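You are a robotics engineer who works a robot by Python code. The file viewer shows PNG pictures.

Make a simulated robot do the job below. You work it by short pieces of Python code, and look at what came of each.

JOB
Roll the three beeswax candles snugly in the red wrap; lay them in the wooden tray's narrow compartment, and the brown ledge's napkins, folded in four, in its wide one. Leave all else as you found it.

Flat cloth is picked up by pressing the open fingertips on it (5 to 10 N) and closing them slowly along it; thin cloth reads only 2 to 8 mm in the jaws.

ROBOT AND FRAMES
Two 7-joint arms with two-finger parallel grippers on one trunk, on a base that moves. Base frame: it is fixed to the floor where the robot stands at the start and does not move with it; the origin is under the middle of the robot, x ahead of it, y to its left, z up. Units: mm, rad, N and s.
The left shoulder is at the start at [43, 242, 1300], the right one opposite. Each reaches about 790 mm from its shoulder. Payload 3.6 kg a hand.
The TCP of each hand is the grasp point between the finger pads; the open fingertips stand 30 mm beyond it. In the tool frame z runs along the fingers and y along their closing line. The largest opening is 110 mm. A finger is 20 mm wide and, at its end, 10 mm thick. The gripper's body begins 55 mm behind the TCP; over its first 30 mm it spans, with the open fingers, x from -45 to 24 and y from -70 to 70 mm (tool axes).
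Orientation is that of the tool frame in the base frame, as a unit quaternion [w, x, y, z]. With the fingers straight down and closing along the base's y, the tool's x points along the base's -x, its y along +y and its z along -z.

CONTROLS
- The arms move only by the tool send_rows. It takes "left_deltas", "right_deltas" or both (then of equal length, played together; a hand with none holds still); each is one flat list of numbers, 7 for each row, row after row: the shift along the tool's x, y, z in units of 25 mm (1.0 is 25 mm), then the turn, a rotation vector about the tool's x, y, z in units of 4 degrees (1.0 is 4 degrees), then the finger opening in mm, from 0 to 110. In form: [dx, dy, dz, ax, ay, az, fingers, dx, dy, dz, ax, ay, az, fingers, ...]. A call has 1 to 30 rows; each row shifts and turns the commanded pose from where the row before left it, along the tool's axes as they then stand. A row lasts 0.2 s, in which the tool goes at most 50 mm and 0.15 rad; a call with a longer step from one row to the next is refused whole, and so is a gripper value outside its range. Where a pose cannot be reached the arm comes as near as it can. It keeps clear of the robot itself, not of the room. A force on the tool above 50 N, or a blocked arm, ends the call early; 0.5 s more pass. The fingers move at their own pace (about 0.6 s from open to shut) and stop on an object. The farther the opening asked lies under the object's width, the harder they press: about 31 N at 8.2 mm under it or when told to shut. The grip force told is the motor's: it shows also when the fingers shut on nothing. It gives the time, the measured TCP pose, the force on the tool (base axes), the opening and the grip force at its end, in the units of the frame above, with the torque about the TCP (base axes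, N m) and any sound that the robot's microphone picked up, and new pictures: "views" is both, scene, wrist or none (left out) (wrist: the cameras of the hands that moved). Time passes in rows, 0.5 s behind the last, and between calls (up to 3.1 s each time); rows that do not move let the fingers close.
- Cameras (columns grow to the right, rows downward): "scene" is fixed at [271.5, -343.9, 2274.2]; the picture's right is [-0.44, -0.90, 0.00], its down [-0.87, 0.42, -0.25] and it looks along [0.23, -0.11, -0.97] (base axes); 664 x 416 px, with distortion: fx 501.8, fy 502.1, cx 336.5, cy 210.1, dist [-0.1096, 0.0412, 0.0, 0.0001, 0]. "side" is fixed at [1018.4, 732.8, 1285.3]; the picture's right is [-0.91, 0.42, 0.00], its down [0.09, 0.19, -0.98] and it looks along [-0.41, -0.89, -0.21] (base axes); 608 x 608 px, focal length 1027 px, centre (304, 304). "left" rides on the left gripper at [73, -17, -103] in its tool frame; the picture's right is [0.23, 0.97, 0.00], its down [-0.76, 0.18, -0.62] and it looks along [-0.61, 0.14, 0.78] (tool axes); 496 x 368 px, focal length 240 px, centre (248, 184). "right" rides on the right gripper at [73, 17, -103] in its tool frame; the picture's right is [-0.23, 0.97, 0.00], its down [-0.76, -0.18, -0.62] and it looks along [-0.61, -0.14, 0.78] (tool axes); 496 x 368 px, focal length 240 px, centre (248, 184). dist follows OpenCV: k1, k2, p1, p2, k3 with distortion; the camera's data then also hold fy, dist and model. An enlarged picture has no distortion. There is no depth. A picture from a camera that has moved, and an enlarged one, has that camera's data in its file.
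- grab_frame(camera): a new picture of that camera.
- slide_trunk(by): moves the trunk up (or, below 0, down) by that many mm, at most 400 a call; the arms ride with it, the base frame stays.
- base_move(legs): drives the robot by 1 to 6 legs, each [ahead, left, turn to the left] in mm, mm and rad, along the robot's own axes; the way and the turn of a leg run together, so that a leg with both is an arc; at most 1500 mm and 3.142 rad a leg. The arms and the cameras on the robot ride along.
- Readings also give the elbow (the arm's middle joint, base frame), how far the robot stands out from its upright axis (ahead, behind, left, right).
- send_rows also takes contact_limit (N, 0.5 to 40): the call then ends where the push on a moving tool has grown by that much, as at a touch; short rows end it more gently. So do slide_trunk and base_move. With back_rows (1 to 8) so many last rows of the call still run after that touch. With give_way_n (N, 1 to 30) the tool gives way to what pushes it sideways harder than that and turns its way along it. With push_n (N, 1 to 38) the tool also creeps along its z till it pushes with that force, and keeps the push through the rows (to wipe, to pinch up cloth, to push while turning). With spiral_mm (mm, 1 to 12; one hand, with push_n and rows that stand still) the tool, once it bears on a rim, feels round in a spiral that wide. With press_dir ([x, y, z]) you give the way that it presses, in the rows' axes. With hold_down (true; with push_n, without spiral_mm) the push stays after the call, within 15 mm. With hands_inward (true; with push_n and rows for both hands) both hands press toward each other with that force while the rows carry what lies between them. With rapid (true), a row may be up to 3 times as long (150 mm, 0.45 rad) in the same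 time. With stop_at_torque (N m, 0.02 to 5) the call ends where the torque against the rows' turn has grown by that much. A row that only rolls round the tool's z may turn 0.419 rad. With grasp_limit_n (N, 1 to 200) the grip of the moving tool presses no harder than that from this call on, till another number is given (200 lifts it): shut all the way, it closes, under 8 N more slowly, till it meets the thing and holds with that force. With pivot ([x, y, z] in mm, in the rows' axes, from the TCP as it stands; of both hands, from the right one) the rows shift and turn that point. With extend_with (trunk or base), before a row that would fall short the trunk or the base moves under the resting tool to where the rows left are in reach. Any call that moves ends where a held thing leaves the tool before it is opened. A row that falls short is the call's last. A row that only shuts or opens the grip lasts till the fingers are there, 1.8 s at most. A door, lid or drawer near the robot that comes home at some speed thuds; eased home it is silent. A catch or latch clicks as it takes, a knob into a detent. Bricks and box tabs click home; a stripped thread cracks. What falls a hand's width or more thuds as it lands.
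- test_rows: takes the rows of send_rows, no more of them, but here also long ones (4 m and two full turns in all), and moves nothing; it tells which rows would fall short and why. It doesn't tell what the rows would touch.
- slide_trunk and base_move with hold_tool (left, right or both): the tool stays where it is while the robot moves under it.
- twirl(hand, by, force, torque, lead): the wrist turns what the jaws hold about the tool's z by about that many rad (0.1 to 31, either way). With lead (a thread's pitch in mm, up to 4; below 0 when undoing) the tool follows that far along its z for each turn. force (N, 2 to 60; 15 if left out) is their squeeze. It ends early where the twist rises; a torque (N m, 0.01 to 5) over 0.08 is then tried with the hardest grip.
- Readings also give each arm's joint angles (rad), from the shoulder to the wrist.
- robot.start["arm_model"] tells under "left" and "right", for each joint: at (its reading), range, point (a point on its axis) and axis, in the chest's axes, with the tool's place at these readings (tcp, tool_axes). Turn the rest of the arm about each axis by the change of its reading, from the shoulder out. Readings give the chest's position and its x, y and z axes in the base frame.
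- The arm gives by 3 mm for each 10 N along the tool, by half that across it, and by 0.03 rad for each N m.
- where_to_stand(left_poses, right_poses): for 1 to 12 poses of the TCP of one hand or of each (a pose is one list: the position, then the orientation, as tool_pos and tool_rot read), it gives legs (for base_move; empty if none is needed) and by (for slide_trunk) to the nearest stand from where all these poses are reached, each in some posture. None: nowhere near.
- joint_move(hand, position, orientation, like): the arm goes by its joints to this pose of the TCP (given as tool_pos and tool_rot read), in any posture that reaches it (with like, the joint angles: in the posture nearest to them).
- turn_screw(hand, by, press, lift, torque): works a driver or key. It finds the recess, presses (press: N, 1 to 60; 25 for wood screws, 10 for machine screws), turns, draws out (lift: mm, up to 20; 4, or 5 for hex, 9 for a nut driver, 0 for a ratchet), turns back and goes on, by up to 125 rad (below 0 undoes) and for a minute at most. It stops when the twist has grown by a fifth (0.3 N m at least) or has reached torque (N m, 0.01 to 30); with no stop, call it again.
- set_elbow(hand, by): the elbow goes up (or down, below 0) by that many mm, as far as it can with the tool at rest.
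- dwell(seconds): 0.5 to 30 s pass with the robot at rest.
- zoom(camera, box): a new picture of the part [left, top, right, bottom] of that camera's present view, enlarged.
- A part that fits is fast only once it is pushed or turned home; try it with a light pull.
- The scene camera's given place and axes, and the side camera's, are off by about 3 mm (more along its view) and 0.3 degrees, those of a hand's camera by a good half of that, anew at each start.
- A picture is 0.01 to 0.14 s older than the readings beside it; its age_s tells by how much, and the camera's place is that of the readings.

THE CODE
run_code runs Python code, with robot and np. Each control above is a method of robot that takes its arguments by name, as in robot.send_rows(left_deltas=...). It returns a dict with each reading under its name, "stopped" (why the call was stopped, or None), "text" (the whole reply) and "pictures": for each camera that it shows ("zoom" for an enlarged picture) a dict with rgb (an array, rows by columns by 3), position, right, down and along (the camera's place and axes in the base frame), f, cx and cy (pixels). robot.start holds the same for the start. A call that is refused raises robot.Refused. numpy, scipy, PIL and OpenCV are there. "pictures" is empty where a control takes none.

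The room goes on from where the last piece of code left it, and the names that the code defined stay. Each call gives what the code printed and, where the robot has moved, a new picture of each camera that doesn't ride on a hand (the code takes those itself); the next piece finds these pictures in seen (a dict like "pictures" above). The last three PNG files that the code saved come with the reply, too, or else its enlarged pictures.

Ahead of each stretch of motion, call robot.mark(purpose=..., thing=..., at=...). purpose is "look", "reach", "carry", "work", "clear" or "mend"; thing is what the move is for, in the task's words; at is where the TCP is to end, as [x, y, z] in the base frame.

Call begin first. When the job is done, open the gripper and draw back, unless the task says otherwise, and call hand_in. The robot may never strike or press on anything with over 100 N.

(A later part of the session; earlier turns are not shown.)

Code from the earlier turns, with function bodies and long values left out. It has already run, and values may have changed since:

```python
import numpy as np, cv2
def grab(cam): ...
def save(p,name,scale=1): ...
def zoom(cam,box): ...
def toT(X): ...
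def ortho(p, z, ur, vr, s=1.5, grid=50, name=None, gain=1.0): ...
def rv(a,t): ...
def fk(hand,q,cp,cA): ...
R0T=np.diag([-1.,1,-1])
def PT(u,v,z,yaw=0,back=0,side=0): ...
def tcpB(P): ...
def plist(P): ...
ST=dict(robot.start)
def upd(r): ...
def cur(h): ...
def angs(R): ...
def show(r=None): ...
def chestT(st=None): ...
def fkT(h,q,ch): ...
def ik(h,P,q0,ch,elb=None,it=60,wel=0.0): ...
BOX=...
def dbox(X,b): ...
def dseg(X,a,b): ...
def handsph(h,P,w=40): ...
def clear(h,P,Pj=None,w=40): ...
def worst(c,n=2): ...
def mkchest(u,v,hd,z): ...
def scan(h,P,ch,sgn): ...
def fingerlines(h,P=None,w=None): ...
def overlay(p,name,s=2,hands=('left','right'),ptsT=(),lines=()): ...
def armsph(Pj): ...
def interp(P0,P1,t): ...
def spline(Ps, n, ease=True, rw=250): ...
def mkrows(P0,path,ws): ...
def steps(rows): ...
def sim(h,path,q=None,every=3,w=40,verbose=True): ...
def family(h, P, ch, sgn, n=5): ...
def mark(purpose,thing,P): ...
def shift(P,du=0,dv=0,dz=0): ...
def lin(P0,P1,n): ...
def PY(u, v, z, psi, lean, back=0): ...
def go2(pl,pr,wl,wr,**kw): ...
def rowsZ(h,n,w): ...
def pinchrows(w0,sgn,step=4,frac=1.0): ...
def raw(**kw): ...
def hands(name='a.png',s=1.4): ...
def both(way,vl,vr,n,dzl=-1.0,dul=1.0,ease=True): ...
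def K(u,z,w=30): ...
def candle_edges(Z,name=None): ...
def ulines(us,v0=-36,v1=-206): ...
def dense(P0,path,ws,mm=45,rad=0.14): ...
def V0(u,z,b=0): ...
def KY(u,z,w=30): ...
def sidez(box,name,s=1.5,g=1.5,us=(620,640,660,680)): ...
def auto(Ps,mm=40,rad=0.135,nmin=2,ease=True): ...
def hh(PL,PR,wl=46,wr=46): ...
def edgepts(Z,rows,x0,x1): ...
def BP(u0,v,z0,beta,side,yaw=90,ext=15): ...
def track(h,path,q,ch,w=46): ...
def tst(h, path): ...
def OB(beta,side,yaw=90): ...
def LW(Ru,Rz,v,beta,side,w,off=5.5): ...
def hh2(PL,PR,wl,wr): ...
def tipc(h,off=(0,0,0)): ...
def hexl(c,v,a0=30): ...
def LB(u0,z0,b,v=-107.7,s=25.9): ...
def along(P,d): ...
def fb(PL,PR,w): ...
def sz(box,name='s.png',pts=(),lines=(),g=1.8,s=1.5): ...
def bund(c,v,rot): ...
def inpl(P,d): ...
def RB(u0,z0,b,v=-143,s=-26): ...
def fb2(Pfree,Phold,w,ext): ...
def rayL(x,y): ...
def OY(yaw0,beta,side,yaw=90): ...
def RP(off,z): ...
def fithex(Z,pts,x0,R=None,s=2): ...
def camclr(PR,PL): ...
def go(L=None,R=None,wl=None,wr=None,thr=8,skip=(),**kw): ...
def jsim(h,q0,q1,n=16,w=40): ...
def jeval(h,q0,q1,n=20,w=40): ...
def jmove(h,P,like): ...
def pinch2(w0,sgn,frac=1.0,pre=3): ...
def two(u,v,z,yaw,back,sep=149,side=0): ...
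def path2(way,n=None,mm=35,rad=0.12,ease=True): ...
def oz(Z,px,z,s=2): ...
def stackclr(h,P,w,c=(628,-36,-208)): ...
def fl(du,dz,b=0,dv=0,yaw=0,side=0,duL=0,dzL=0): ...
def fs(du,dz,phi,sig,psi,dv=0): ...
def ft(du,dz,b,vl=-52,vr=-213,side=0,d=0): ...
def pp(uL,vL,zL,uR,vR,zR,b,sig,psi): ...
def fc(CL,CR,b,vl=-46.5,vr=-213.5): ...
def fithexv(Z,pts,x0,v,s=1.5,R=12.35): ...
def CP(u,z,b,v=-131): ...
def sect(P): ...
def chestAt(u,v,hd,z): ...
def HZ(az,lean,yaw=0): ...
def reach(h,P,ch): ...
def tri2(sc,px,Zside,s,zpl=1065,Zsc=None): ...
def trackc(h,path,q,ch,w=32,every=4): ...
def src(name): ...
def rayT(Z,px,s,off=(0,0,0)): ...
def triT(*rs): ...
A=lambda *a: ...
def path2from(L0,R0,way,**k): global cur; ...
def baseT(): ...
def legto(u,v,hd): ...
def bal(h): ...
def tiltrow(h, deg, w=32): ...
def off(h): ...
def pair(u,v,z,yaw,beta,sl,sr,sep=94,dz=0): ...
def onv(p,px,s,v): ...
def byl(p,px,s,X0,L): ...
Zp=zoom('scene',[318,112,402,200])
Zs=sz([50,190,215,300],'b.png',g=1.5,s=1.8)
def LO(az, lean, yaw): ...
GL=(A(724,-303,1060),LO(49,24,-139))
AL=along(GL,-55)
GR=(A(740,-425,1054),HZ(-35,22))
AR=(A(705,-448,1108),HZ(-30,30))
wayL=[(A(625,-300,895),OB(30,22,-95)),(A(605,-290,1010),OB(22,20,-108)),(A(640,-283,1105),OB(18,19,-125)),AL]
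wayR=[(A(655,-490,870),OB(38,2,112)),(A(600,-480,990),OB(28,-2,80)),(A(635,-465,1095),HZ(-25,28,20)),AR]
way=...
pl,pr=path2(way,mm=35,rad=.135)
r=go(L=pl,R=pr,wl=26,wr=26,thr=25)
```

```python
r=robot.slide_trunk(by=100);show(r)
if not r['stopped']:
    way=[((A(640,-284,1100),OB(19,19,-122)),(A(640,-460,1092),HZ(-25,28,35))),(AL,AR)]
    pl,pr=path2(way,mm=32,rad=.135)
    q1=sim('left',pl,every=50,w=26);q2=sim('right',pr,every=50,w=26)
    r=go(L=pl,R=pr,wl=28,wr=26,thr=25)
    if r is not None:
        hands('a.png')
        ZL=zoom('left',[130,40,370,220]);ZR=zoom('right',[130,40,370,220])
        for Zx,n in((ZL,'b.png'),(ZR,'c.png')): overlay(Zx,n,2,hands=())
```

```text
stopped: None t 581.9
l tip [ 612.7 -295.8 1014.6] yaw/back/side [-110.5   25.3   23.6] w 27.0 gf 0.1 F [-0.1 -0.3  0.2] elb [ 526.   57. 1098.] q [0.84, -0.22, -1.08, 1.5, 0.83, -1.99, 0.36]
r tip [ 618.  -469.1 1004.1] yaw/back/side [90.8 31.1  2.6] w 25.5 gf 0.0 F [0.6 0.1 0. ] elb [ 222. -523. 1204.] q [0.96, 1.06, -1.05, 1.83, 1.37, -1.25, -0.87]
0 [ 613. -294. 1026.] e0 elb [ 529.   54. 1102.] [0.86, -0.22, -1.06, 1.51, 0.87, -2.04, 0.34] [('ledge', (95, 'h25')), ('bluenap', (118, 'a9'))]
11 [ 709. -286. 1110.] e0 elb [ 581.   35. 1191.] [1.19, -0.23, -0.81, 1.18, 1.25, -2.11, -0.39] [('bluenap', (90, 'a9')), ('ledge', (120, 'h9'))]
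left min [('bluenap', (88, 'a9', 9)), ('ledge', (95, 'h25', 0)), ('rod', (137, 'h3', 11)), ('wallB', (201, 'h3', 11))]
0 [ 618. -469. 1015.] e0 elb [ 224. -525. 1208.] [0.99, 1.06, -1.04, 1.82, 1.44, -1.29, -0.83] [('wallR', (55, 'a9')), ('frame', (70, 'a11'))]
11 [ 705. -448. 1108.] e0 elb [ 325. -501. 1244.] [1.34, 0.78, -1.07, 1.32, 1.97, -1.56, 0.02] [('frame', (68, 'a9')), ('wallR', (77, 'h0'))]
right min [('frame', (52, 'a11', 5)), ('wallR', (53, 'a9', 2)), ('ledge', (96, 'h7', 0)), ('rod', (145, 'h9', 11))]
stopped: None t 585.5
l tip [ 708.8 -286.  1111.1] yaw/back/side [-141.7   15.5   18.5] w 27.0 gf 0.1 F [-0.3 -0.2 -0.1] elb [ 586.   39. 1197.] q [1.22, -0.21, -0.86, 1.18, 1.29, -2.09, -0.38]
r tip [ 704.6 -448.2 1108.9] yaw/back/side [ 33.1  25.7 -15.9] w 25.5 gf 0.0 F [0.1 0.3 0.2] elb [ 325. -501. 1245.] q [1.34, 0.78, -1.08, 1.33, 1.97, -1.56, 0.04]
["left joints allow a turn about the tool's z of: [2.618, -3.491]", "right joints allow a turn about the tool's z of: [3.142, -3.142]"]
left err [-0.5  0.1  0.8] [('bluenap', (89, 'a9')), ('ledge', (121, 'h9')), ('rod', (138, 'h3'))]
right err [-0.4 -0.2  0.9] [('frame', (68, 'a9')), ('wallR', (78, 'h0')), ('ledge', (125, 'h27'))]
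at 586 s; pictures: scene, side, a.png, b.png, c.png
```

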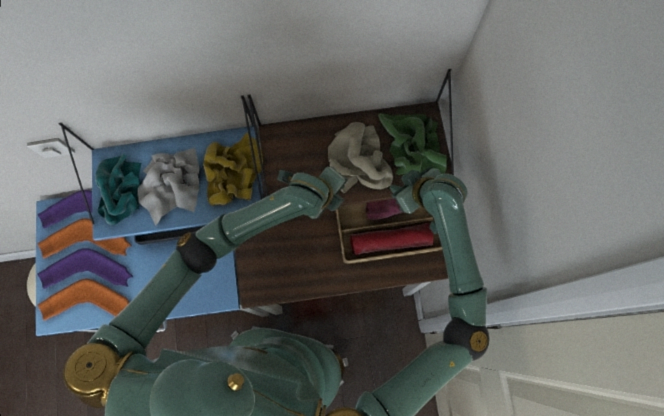

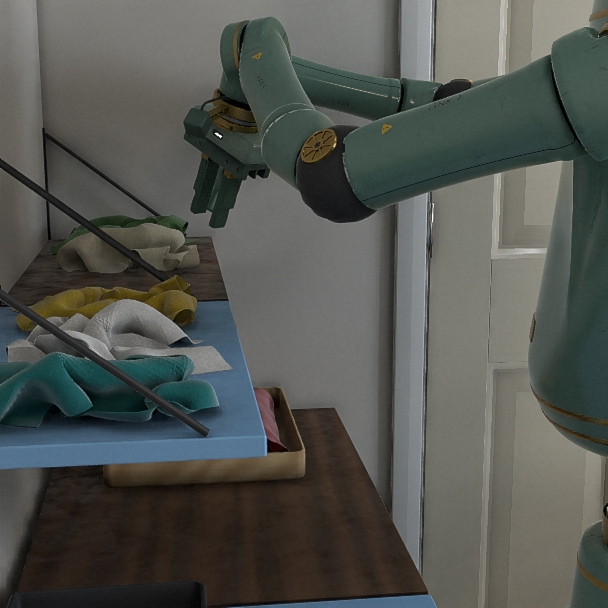

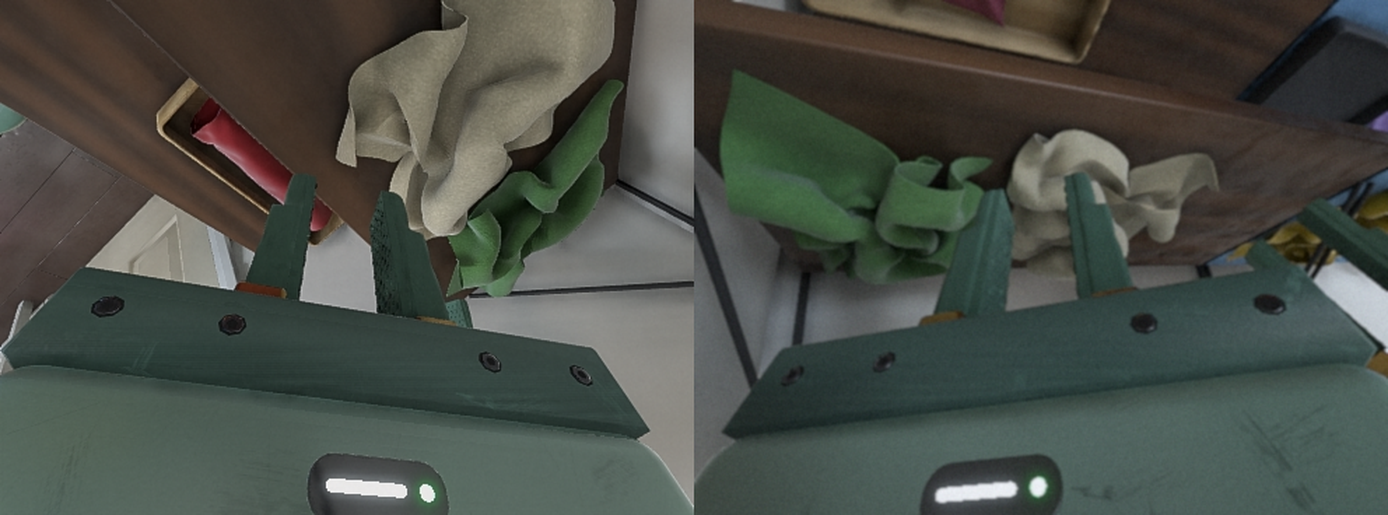

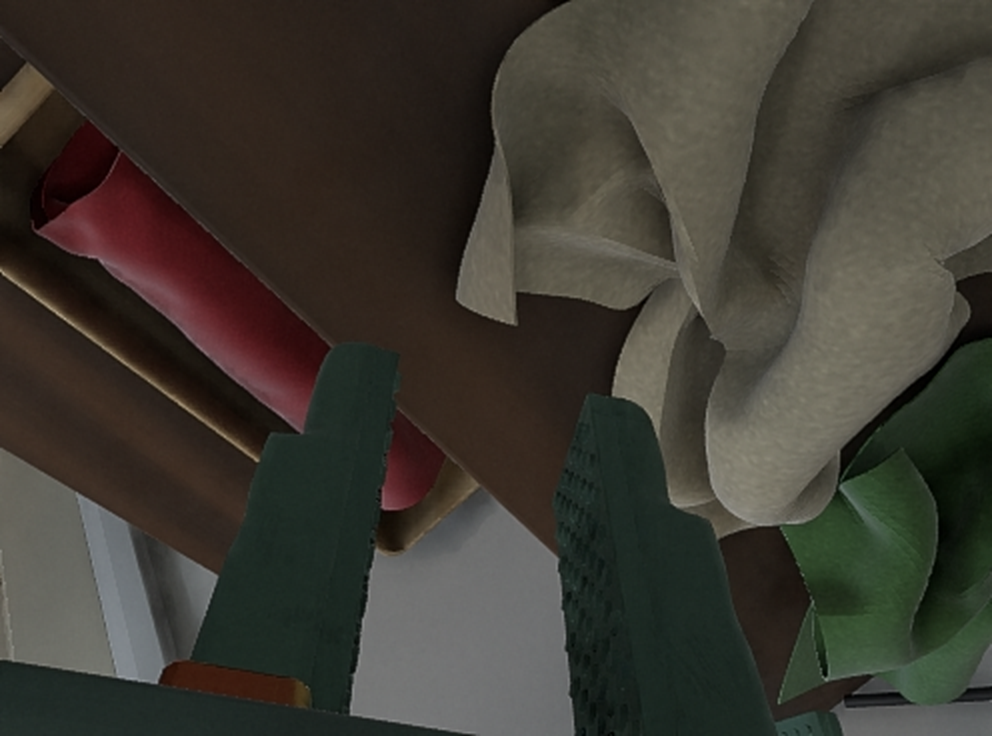

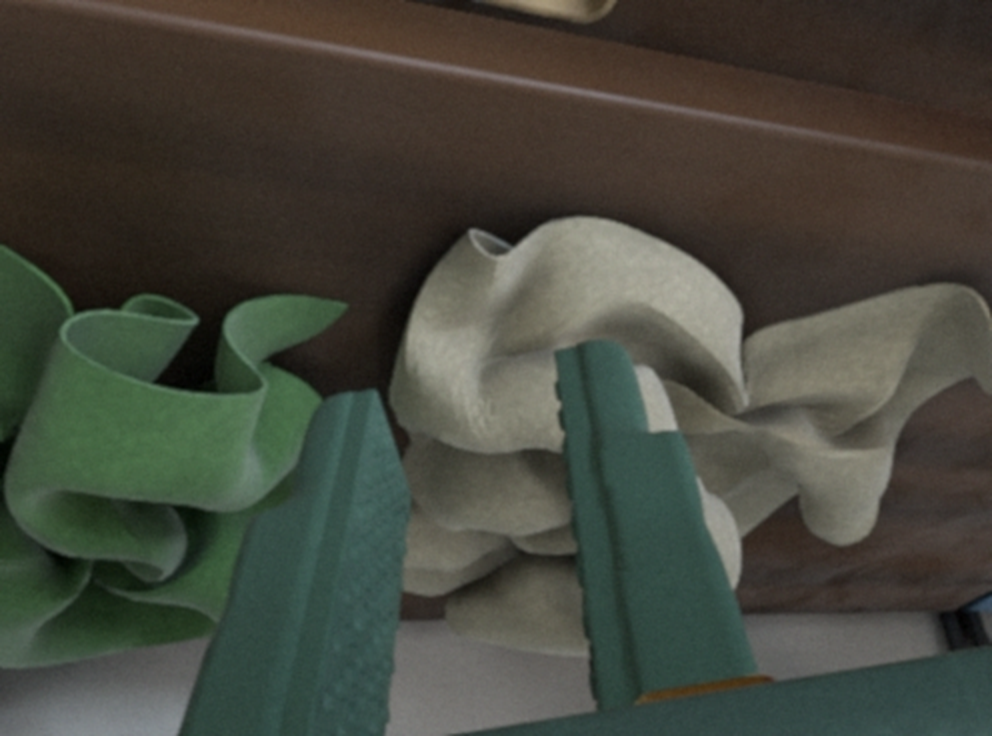

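```python
ZR2=zoom('right',[280,90,400,180]);overlay(ZR2,'a.png',2,hands=())
Zs=sz([150,215,230,295],'b.png',g=1.5,s=1.5)
oS=toT(np.array(Zp['position']))
def scn(uv,z,off=(0,0,0)):
    d=A(uv[0],uv[1],z)-oS;return oS+A(*off),d/np.linalg.norm(d)
for nm,a,sc in(('apex',(517,325),(732,-315.5)),('base near',(457,299),(719,-318)),('left edge',(496,143),(744,-295))):
    print(nm,triT(rayT(ZL,a,2),scn(sc,1055,(-3,14,0))))
print(toT(np.array(ZL['position'])))
```

```text
apex (array([ 722.5, -300.3, 1077.9]), [0.4, 0.4])
base near (array([ 717.1, -304.3, 1053. ]), [0.5, 0.5])
left edge (array([ 740.1, -281. , 1059.7]), [0.5, 0.5])
[ 717.8 -186.  1226.2]
at 586 s; pictures: a.png, b.png
```

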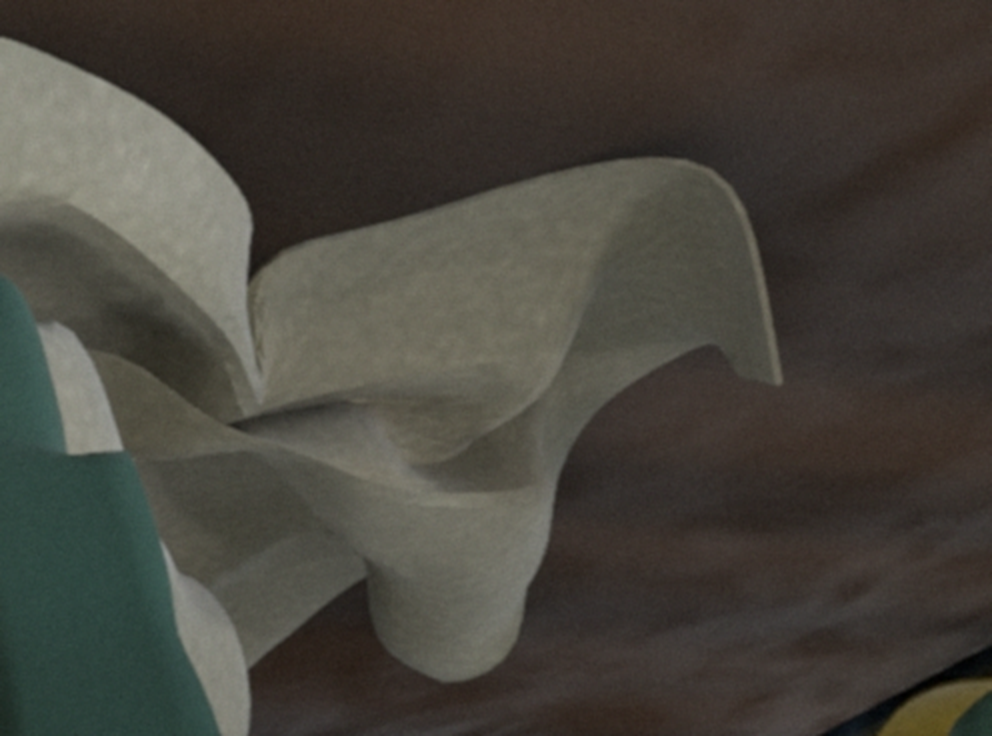

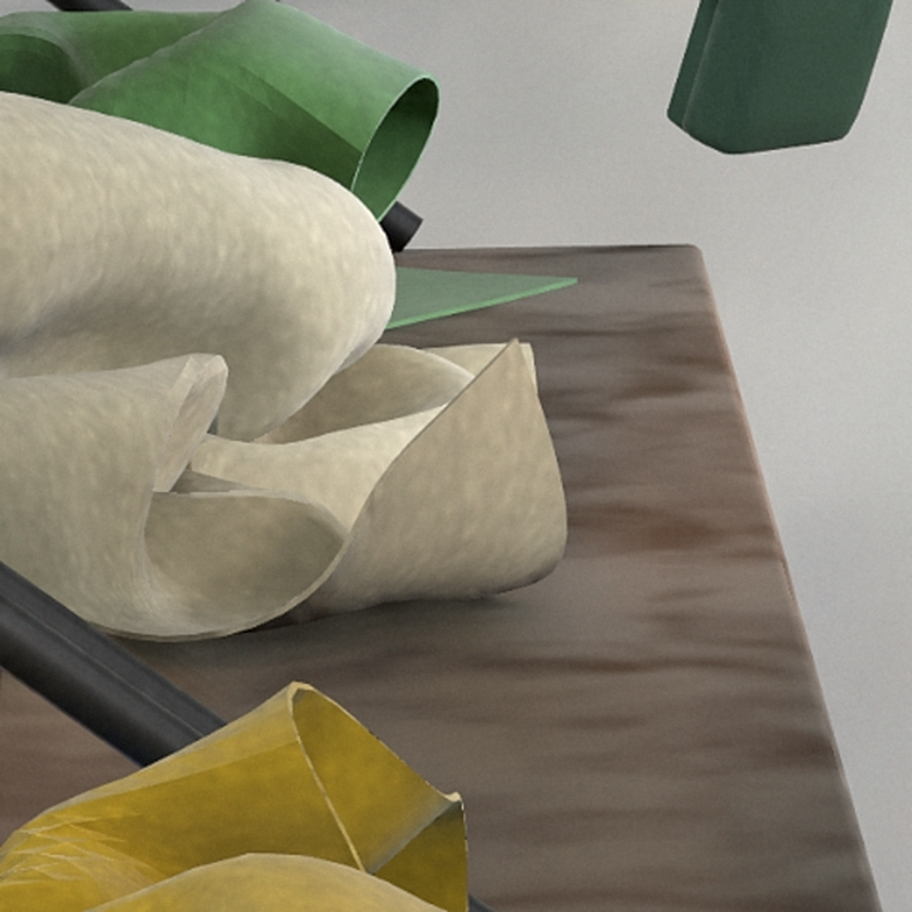

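```python
GL=(A(726,-299,1061),LO(45,24,-135))
mark('reach','beige napkin, near-left corner',GL)
pl=spline([cur('left'),along(GL,-30),GL],7)
r=go(L=pl,wl=[24,22,22,22,22,22,22],skip=('ledge',))
if r is not None:
    Zs=sz([150,215,230,295],'b.png',g=1.5,s=1.3)
    ZL=zoom('left',[170,70,350,205]);ZL['rgb']=np.clip(ZL['rgb']*1.4,0,255).astype(np.uint8);overlay(ZL,'a.png',1.7,hands=())
    ZR2=zoom('right',[280,90,400,180]);overlay(ZR2,'c.png',1.7,hands=())
```

```text
stopped: None t 587.4
l tip [ 726.1 -299.3 1060.5] yaw/back/side [-137.6   16.5   17.4] w 21.0 gf 0.1 F [-0.2 -0.2 -0.1] elb [ 577.   31. 1191.] q [1.2, -0.24, -0.91, 1.01, 1.14, -1.86, -0.47]
r tip [ 704.5 -448.4 1108.9] yaw/back/side [ 33.1  25.7 -15.9] w 25.5 gf 0.0 F [0.2 0.3 0. ] elb [ 325. -501. 1245.] q [1.34, 0.78, -1.08, 1.33, 1.97, -1.56, 0.04]
["left joints allow a turn about the tool's z of: [2.618, -3.491]"]
left err [ 0.1 -0.3 -0.5] [('ledge', (69, 'h9')), ('bluenap', (87, 'h3')), ('rod', (102, 'h3'))]
at 587 s; pictures: scene, side, b.png, a.png, c.png
```

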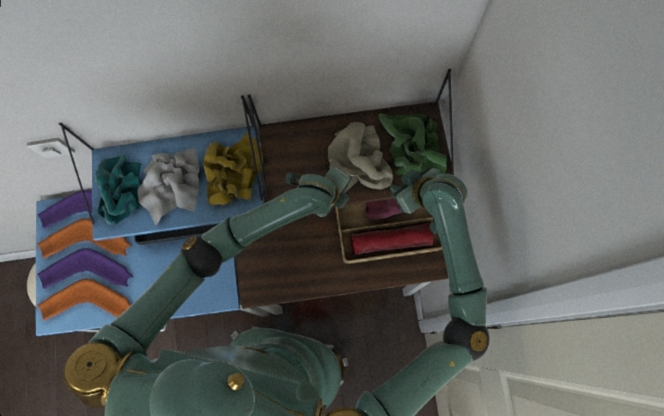

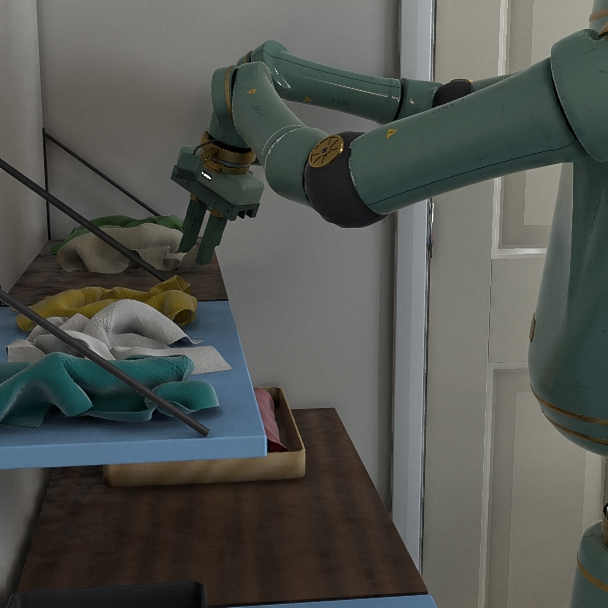

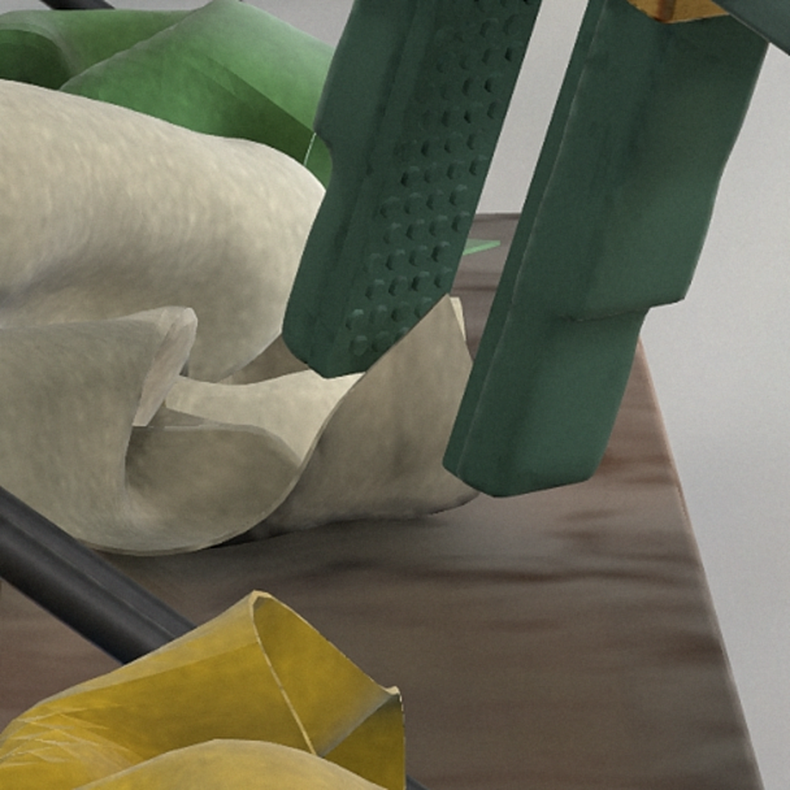

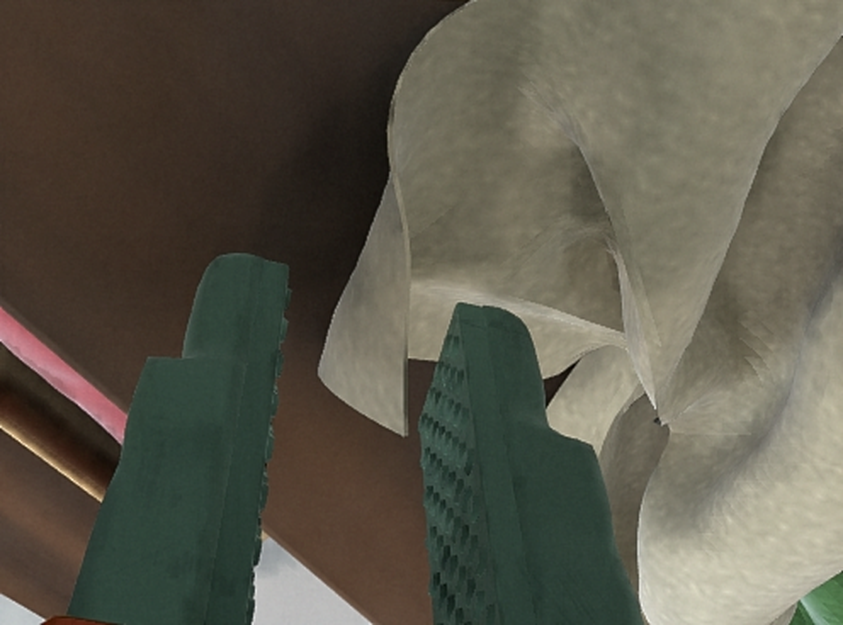

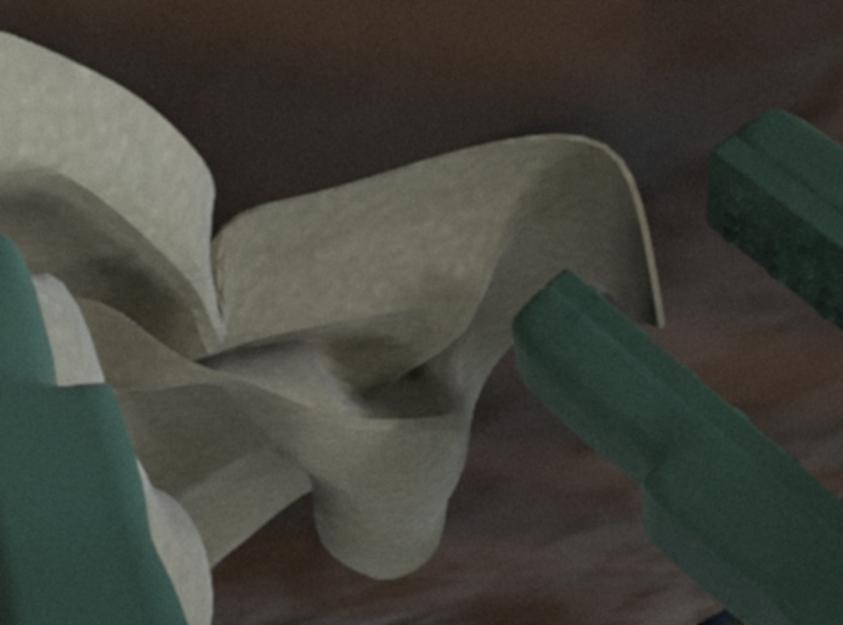

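```python
r=raw(left_deltas=[0,0,3/25,0,0,0,14.]+[0,0,0,0,0,0,0.]*2)
if ST['left_grip_width']>0.5:
    way=[cur('left'),(A(712,-275,1092),LO(48,24,-128)),(A(700,-235,1135),LO(55,26,-115)),(A(692,-205,1165),LO(60,28,-105))]
    pl=auto(way,mm=16)
    sim('left',pl,every=50,w=3)
    mark('work','spread the beige napkin',way[-1])
    r=go(L=pl,wl=0,skip=('ledge',),thr=20)
    if r is not None:
        hands('a.png')
        ZR=zoom('right',[170,40,410,220]);overlay(ZR,'c.png',2,hands=())
        ortho(zoom('scene',[285,112,412,210]),1055,(660,930),(-480,-180),s=3,grid=20,name='b.png',gain=1.3)
```

```text
stopped: None t 588.0
l tip [ 726.2 -300.7 1058.2] yaw/back/side [-137.6   16.5   17.4] w 1.8 gf 31.1 F [-0.4 -0.2  0. ] elb [ 576.   30. 1191.] q [1.2, -0.25, -0.91, 0.99, 1.13, -1.84, -0.48]
r tip [ 704.6 -448.3 1108.9] yaw/back/side [ 33.1  25.7 -15.9] w 25.5 gf 0.2 F [0.2 0.4 0.2] elb [ 325. -501. 1245.] q [1.34, 0.78, -1.08, 1.33, 1.97, -1.56, 0.04]
[]
0 [ 724. -297. 1064.] e0 elb [ 577.   33. 1189.] [1.19, -0.24, -0.9, 1.03, 1.15, -1.88, -0.43] [('ledge', (73, 'h9')), ('bluenap', (86, 'h3'))]
12 [ 692. -205. 1165.] e0 elb [ 609.   98. 1167.] [1.12, -0.01, -0.71, 1.67, 1.65, -2.47, 0.53] [('bluenap', (53, 'a9')), ('ledge', (92, 'a9'))]
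left min [('bluenap', (53, 'a9', 12)), ('ledge', (73, 'h9', 0)), ('rod', (103, 'h3', 0)), ('wallB', (188, 'h25', 0))]
stopped: None t 591.0
l tip [ 692.  -204.2 1164.9] yaw/back/side [-108.    13.6   24.9] w 1.8 gf 30.9 F [-0.2 -0.4 -0.1] elb [ 609.  100. 1167.] q [1.12, -0.01, -0.71, 1.68, 1.65, -2.46, 0.53]
r tip [ 704.6 -448.1 1108.9] yaw/back/side [ 33.1  25.7 -16. ] w 25.5 gf 0.0 F [0.3 0.2 0.2] elb [ 325. -500. 1245.] q [1.34, 0.78, -1.08, 1.33, 1.97, -1.56, 0.03]
["left joints allow a turn about the tool's z of: [3.491, -2.443]"]
left err [ 0.   0.8 -0.1] [('bluenap', (53, 'a9')), ('ledge', (92, 'a9')), ('rod', (163, 'h25'))]
at 591 s; pictures: scene, side, a.png, c.png, b.png
```

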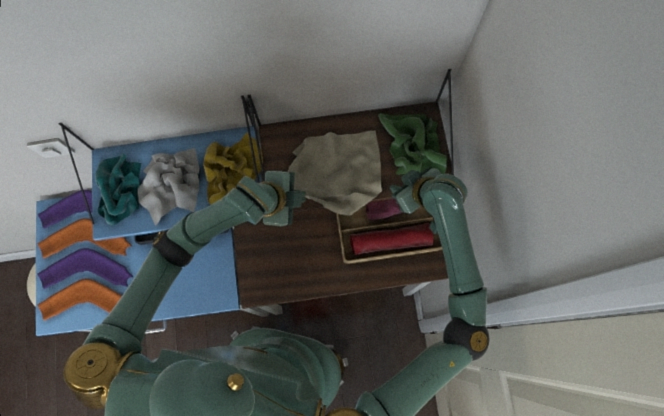

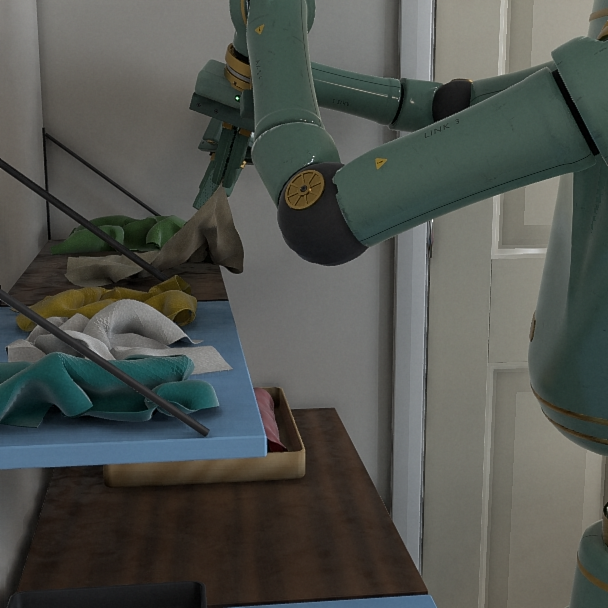

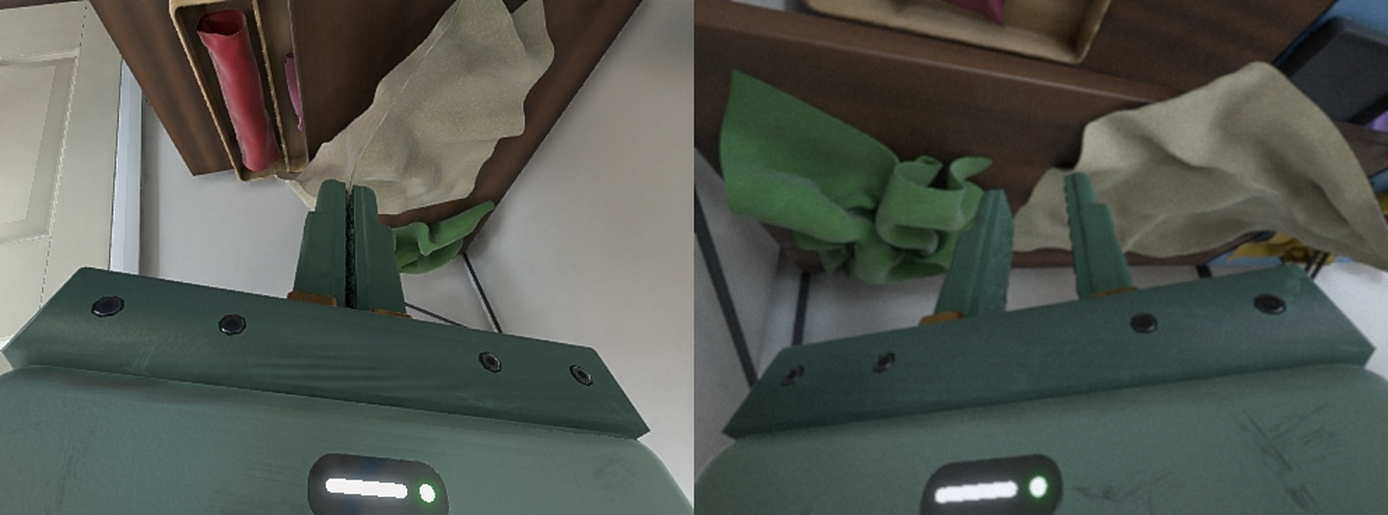

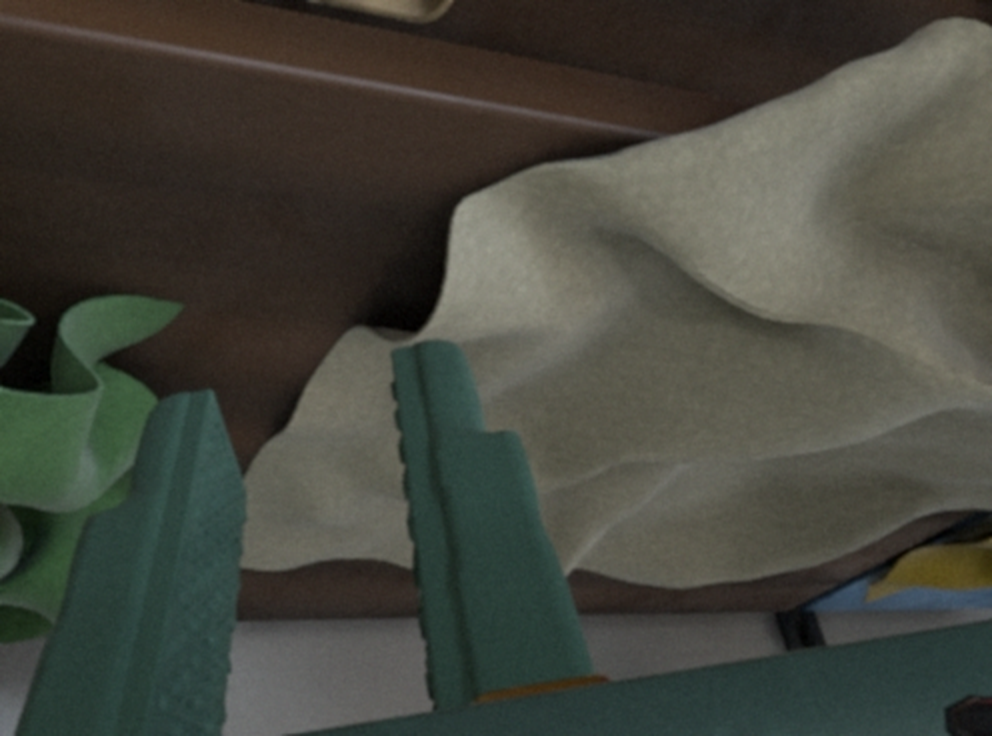

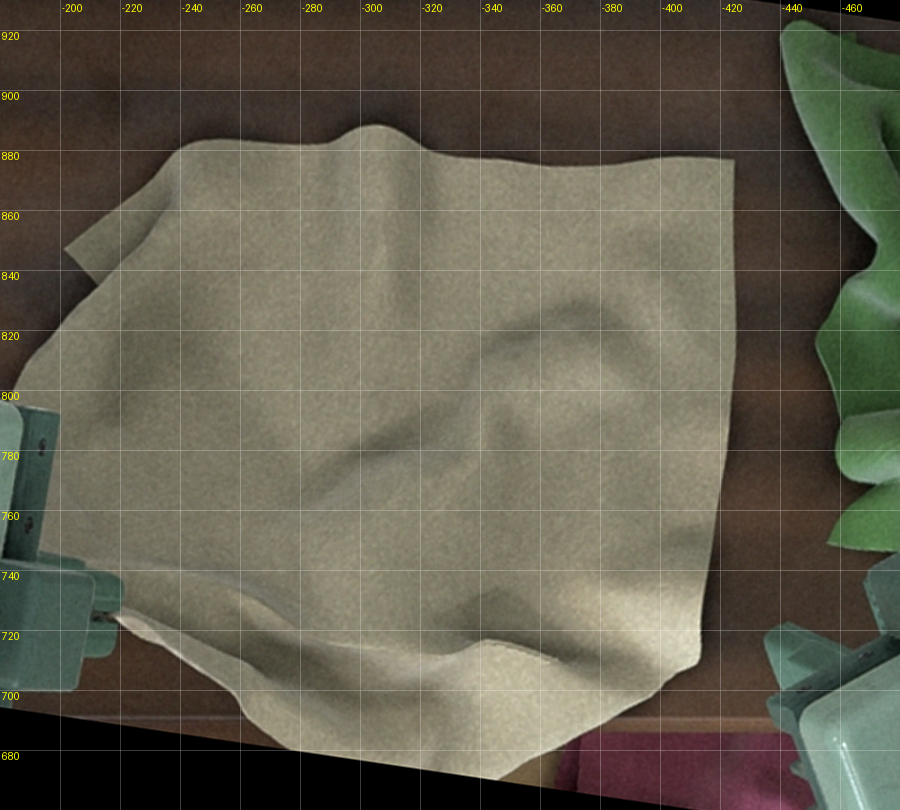

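```python
way=[cur('left'),(A(705,-225,1230),LO(60,38,-105)),(A(722,-245,1295),LO(60,48,-105))]
pl=auto(way,mm=16)
q=sim('left',pl,every=3,w=3)
way2=[way[-1],(A(755,-215,1272),LO(58,44,-105)),(A(790,-190,1215),LO(55,38,-105))]
sim('left',auto(way2,mm=16),q=q,every=3,w=3)
print(robot.test_rows(left_deltas=mkrows(cur('left'),pl+auto(way2,mm=16),0))['text'])
```

```text
0 [ 693. -207. 1172.] e0 elb [ 609.   98. 1169.] [1.12, -0.02, -0.7, 1.67, 1.63, -2.46, 0.52] [('bluenap', (54, 'a9')), ('ledge', (94, 'a9'))]
3 [ 700. -218. 1208.] e0 elb [ 610.   89. 1180.] [1.16, -0.05, -0.65, 1.67, 1.57, -2.41, 0.46] [('bluenap', (60, 'a9')), ('ledge', (103, 'a9'))]
6 [ 710. -232. 1253.] e0 elb [ 610.   77. 1195.] [1.21, -0.09, -0.59, 1.66, 1.46, -2.33, 0.37] [('bluenap', (69, 'a9')), ('ledge', (115, 'a9'))]
9 [ 720. -243. 1288.] e0 elb [ 611.   70. 1208.] [1.25, -0.11, -0.55, 1.63, 1.38, -2.23, 0.29] [('bluenap', (78, 'a9')), ('ledge', (127, 'a9'))]
10 [ 722. -245. 1295.] e0 elb [ 612.   69. 1211.] [1.26, -0.11, -0.54, 1.62, 1.36, -2.21, 0.27] [('bluenap', (80, 'a9')), ('ledge', (129, 'a9'))]
left min [('bluenap', (54, 'a9', 0)), ('ledge', (94, 'a9', 0)), ('rod', (168, 'h25', 0)), ('wallB', (192, 'h25', 10))]
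0 [ 728. -239. 1292.] e0 elb [ 614.   72. 1210.] [1.26, -0.1, -0.54, 1.62, 1.37, -2.22, 0.26] [('bluenap', (78, 'a9')), ('ledge', (128, 'a9'))]
3 [ 756. -214. 1271.] e0 elb [ 621.   89. 1205.] [1.24, -0.04, -0.52, 1.59, 1.41, -2.25, 0.21] [('bluenap', (69, 'a9')), ('ledge', (120, 'a9'))]
6 [ 781. -195. 1234.] e0 elb [ 623.  103. 1193.] [1.2, -0.0, -0.51, 1.54, 1.4, -2.23, 0.12] [('bluenap', (59, 'a9')), ('ledge', (108, 'a9'))]
8 [ 790. -190. 1215.] e0 elb [ 622.  107. 1186.] [1.18, 0.01, -0.52, 1.52, 1.37, -2.21, 0.08] [('bluenap', (55, 'a9')), ('ledge', (102, 'a9'))]
left min [('bluenap', (55, 'a9', 8)), ('ledge', (102, 'a9', 8)), ('wallB', (122, 'h25', 8)), ('rod', (142, 'h25', 8))]
every row is in reach
at 591 s; pictures: scene, side
```

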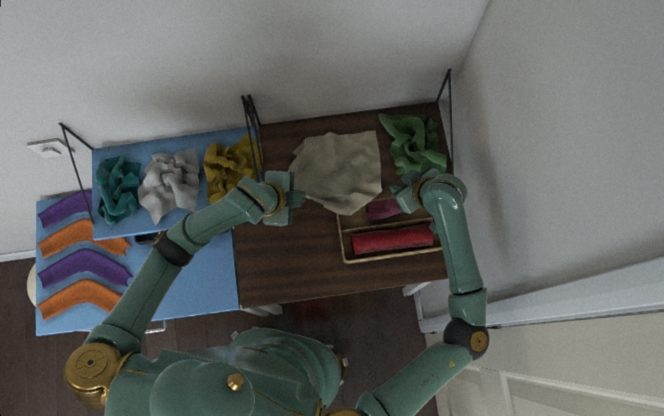

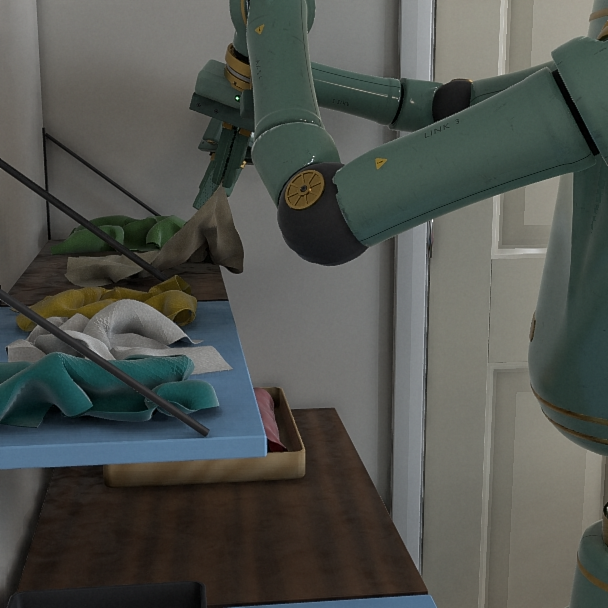

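```python
mark('work','spread the beige napkin',way[-1])
r=go(L=pl,wl=0,thr=25)
if r is not None:
    pR=grab('right');save(np.clip(pR['rgb']*1.3,0,255).astype(np.uint8),'a.png',2)
    Zs=sz([40,50,290,300],'c.png',g=1.6,s=1.5)
    Zp=zoom('scene',[285,112,412,210]);ortho(Zp,1055,(640,930),(-480,-180),s=3,grid=20,name='b.png',gain=1.3)
```

```text
stopped: None t 593.7
l tip [ 721.6 -245.5 1294.8] yaw/back/side [-113.8   22.    43.5] w 1.8 gf 30.9 F [-0.3 -0.4 -0.3] elb [ 612.   68. 1213.] q [1.26, -0.11, -0.55, 1.62, 1.36, -2.22, 0.28]
r tip [ 704.6 -448.3 1108.8] yaw/back/side [ 33.1  25.7 -15.9] w 25.5 gf 0.1 F [0.3 0.3 0.1] elb [ 325. -500. 1245.] q [1.34, 0.78, -1.08, 1.33, 1.97, -1.56, 0.03]
["left joints allow a turn about the tool's z of: [3.316, -2.793]"]
left err [-0.4 -0.5 -0.2] [('bluenap', (81, 'a9')), ('ledge', (130, 'a9')), ('wallB', (193, 'h25'))]
at 595 s; pictures: scene, side, a.png, c.png, b.png
```

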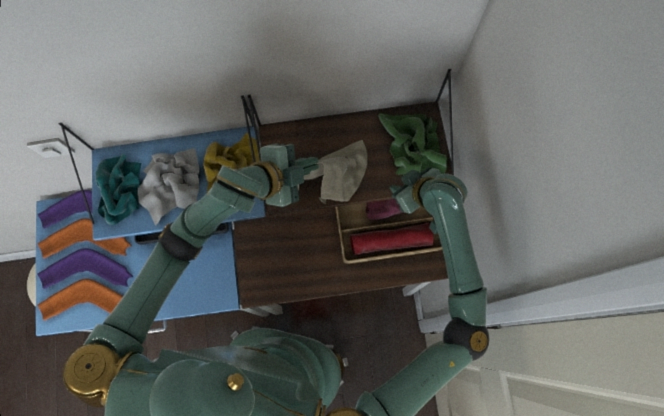

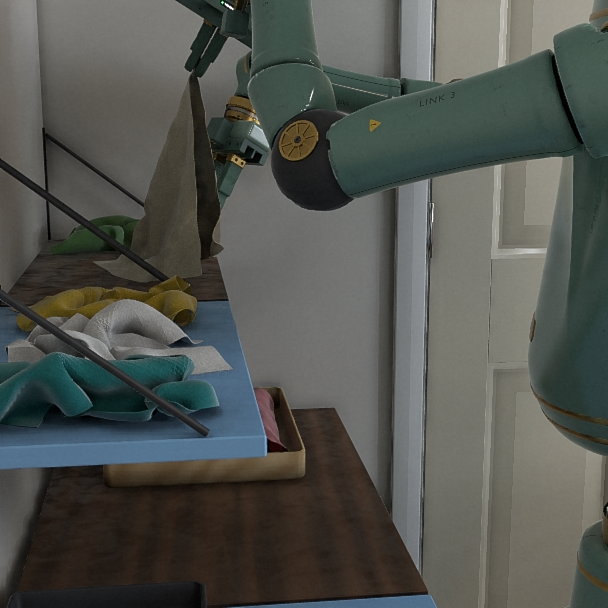

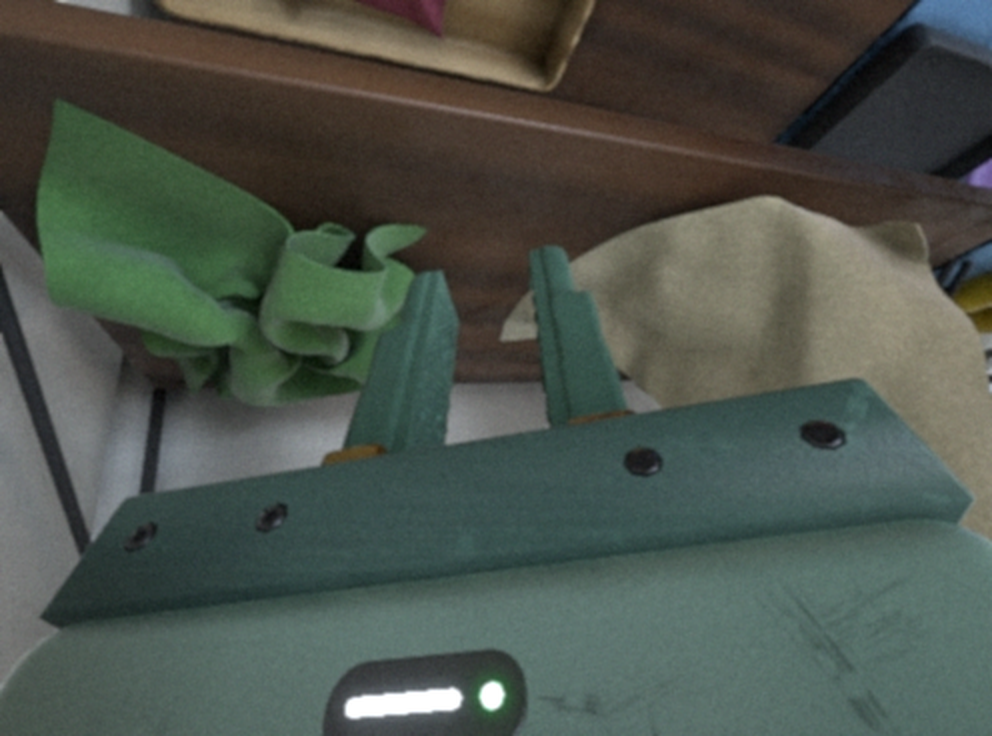

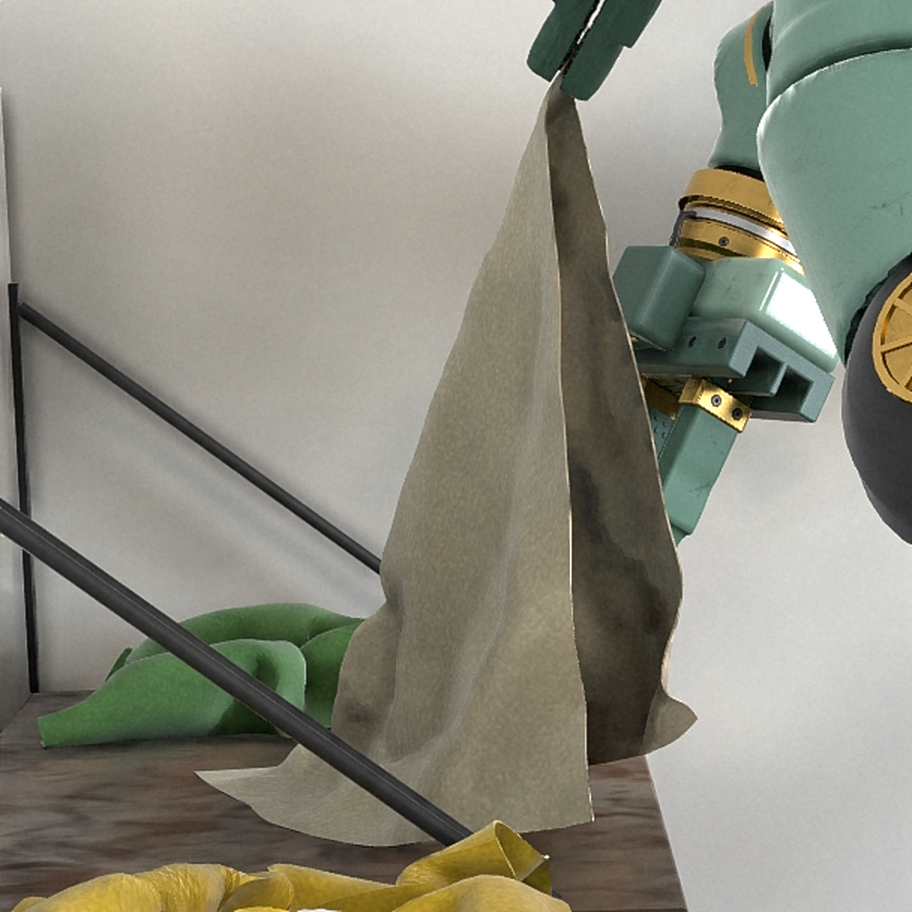

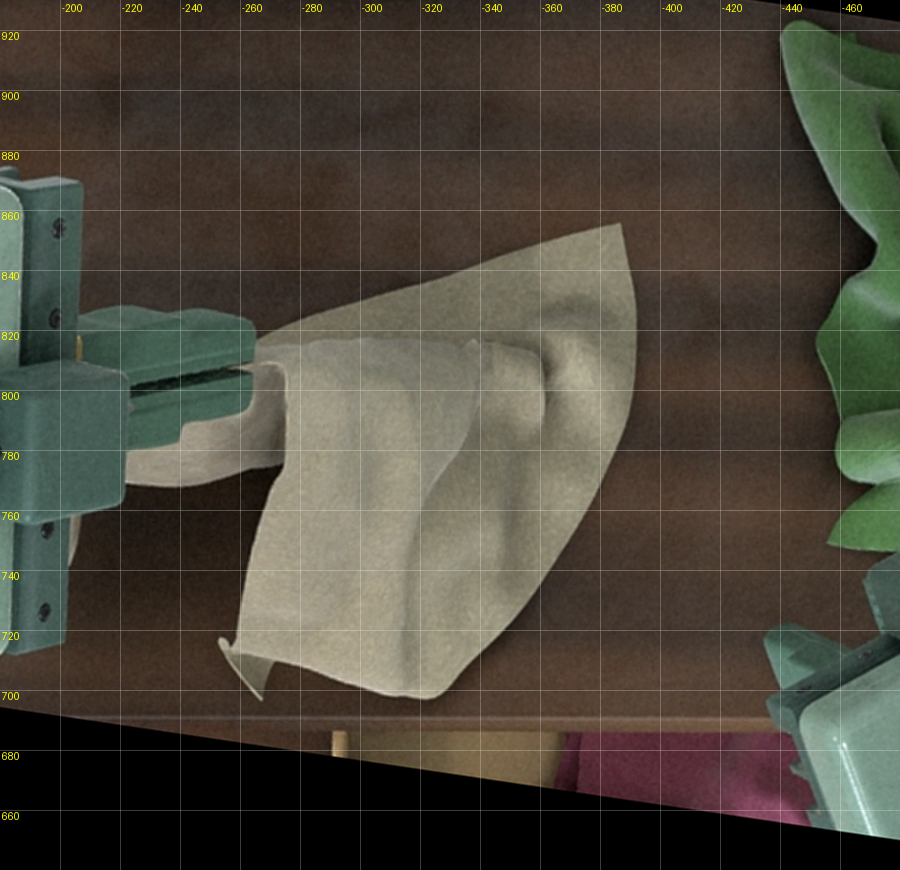

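```python
ZR=zoom('right',[370,70,490,160]);ZR['rgb']=np.clip(ZR['rgb']*1.4,0,255).astype(np.uint8);overlay(ZR,'a.png',2,hands=())
Zs=sz([185,215,245,275],'c.png',g=2.0,s=1.4)
Zp=zoom('scene',[305,180,345,212]);ortho(Zp,1060,(680,740),(-310,-230),s=10,grid=10,name='b.png',gain=1.3)
```

```text
at 595 s; pictures: a.png, c.png, b.png
```

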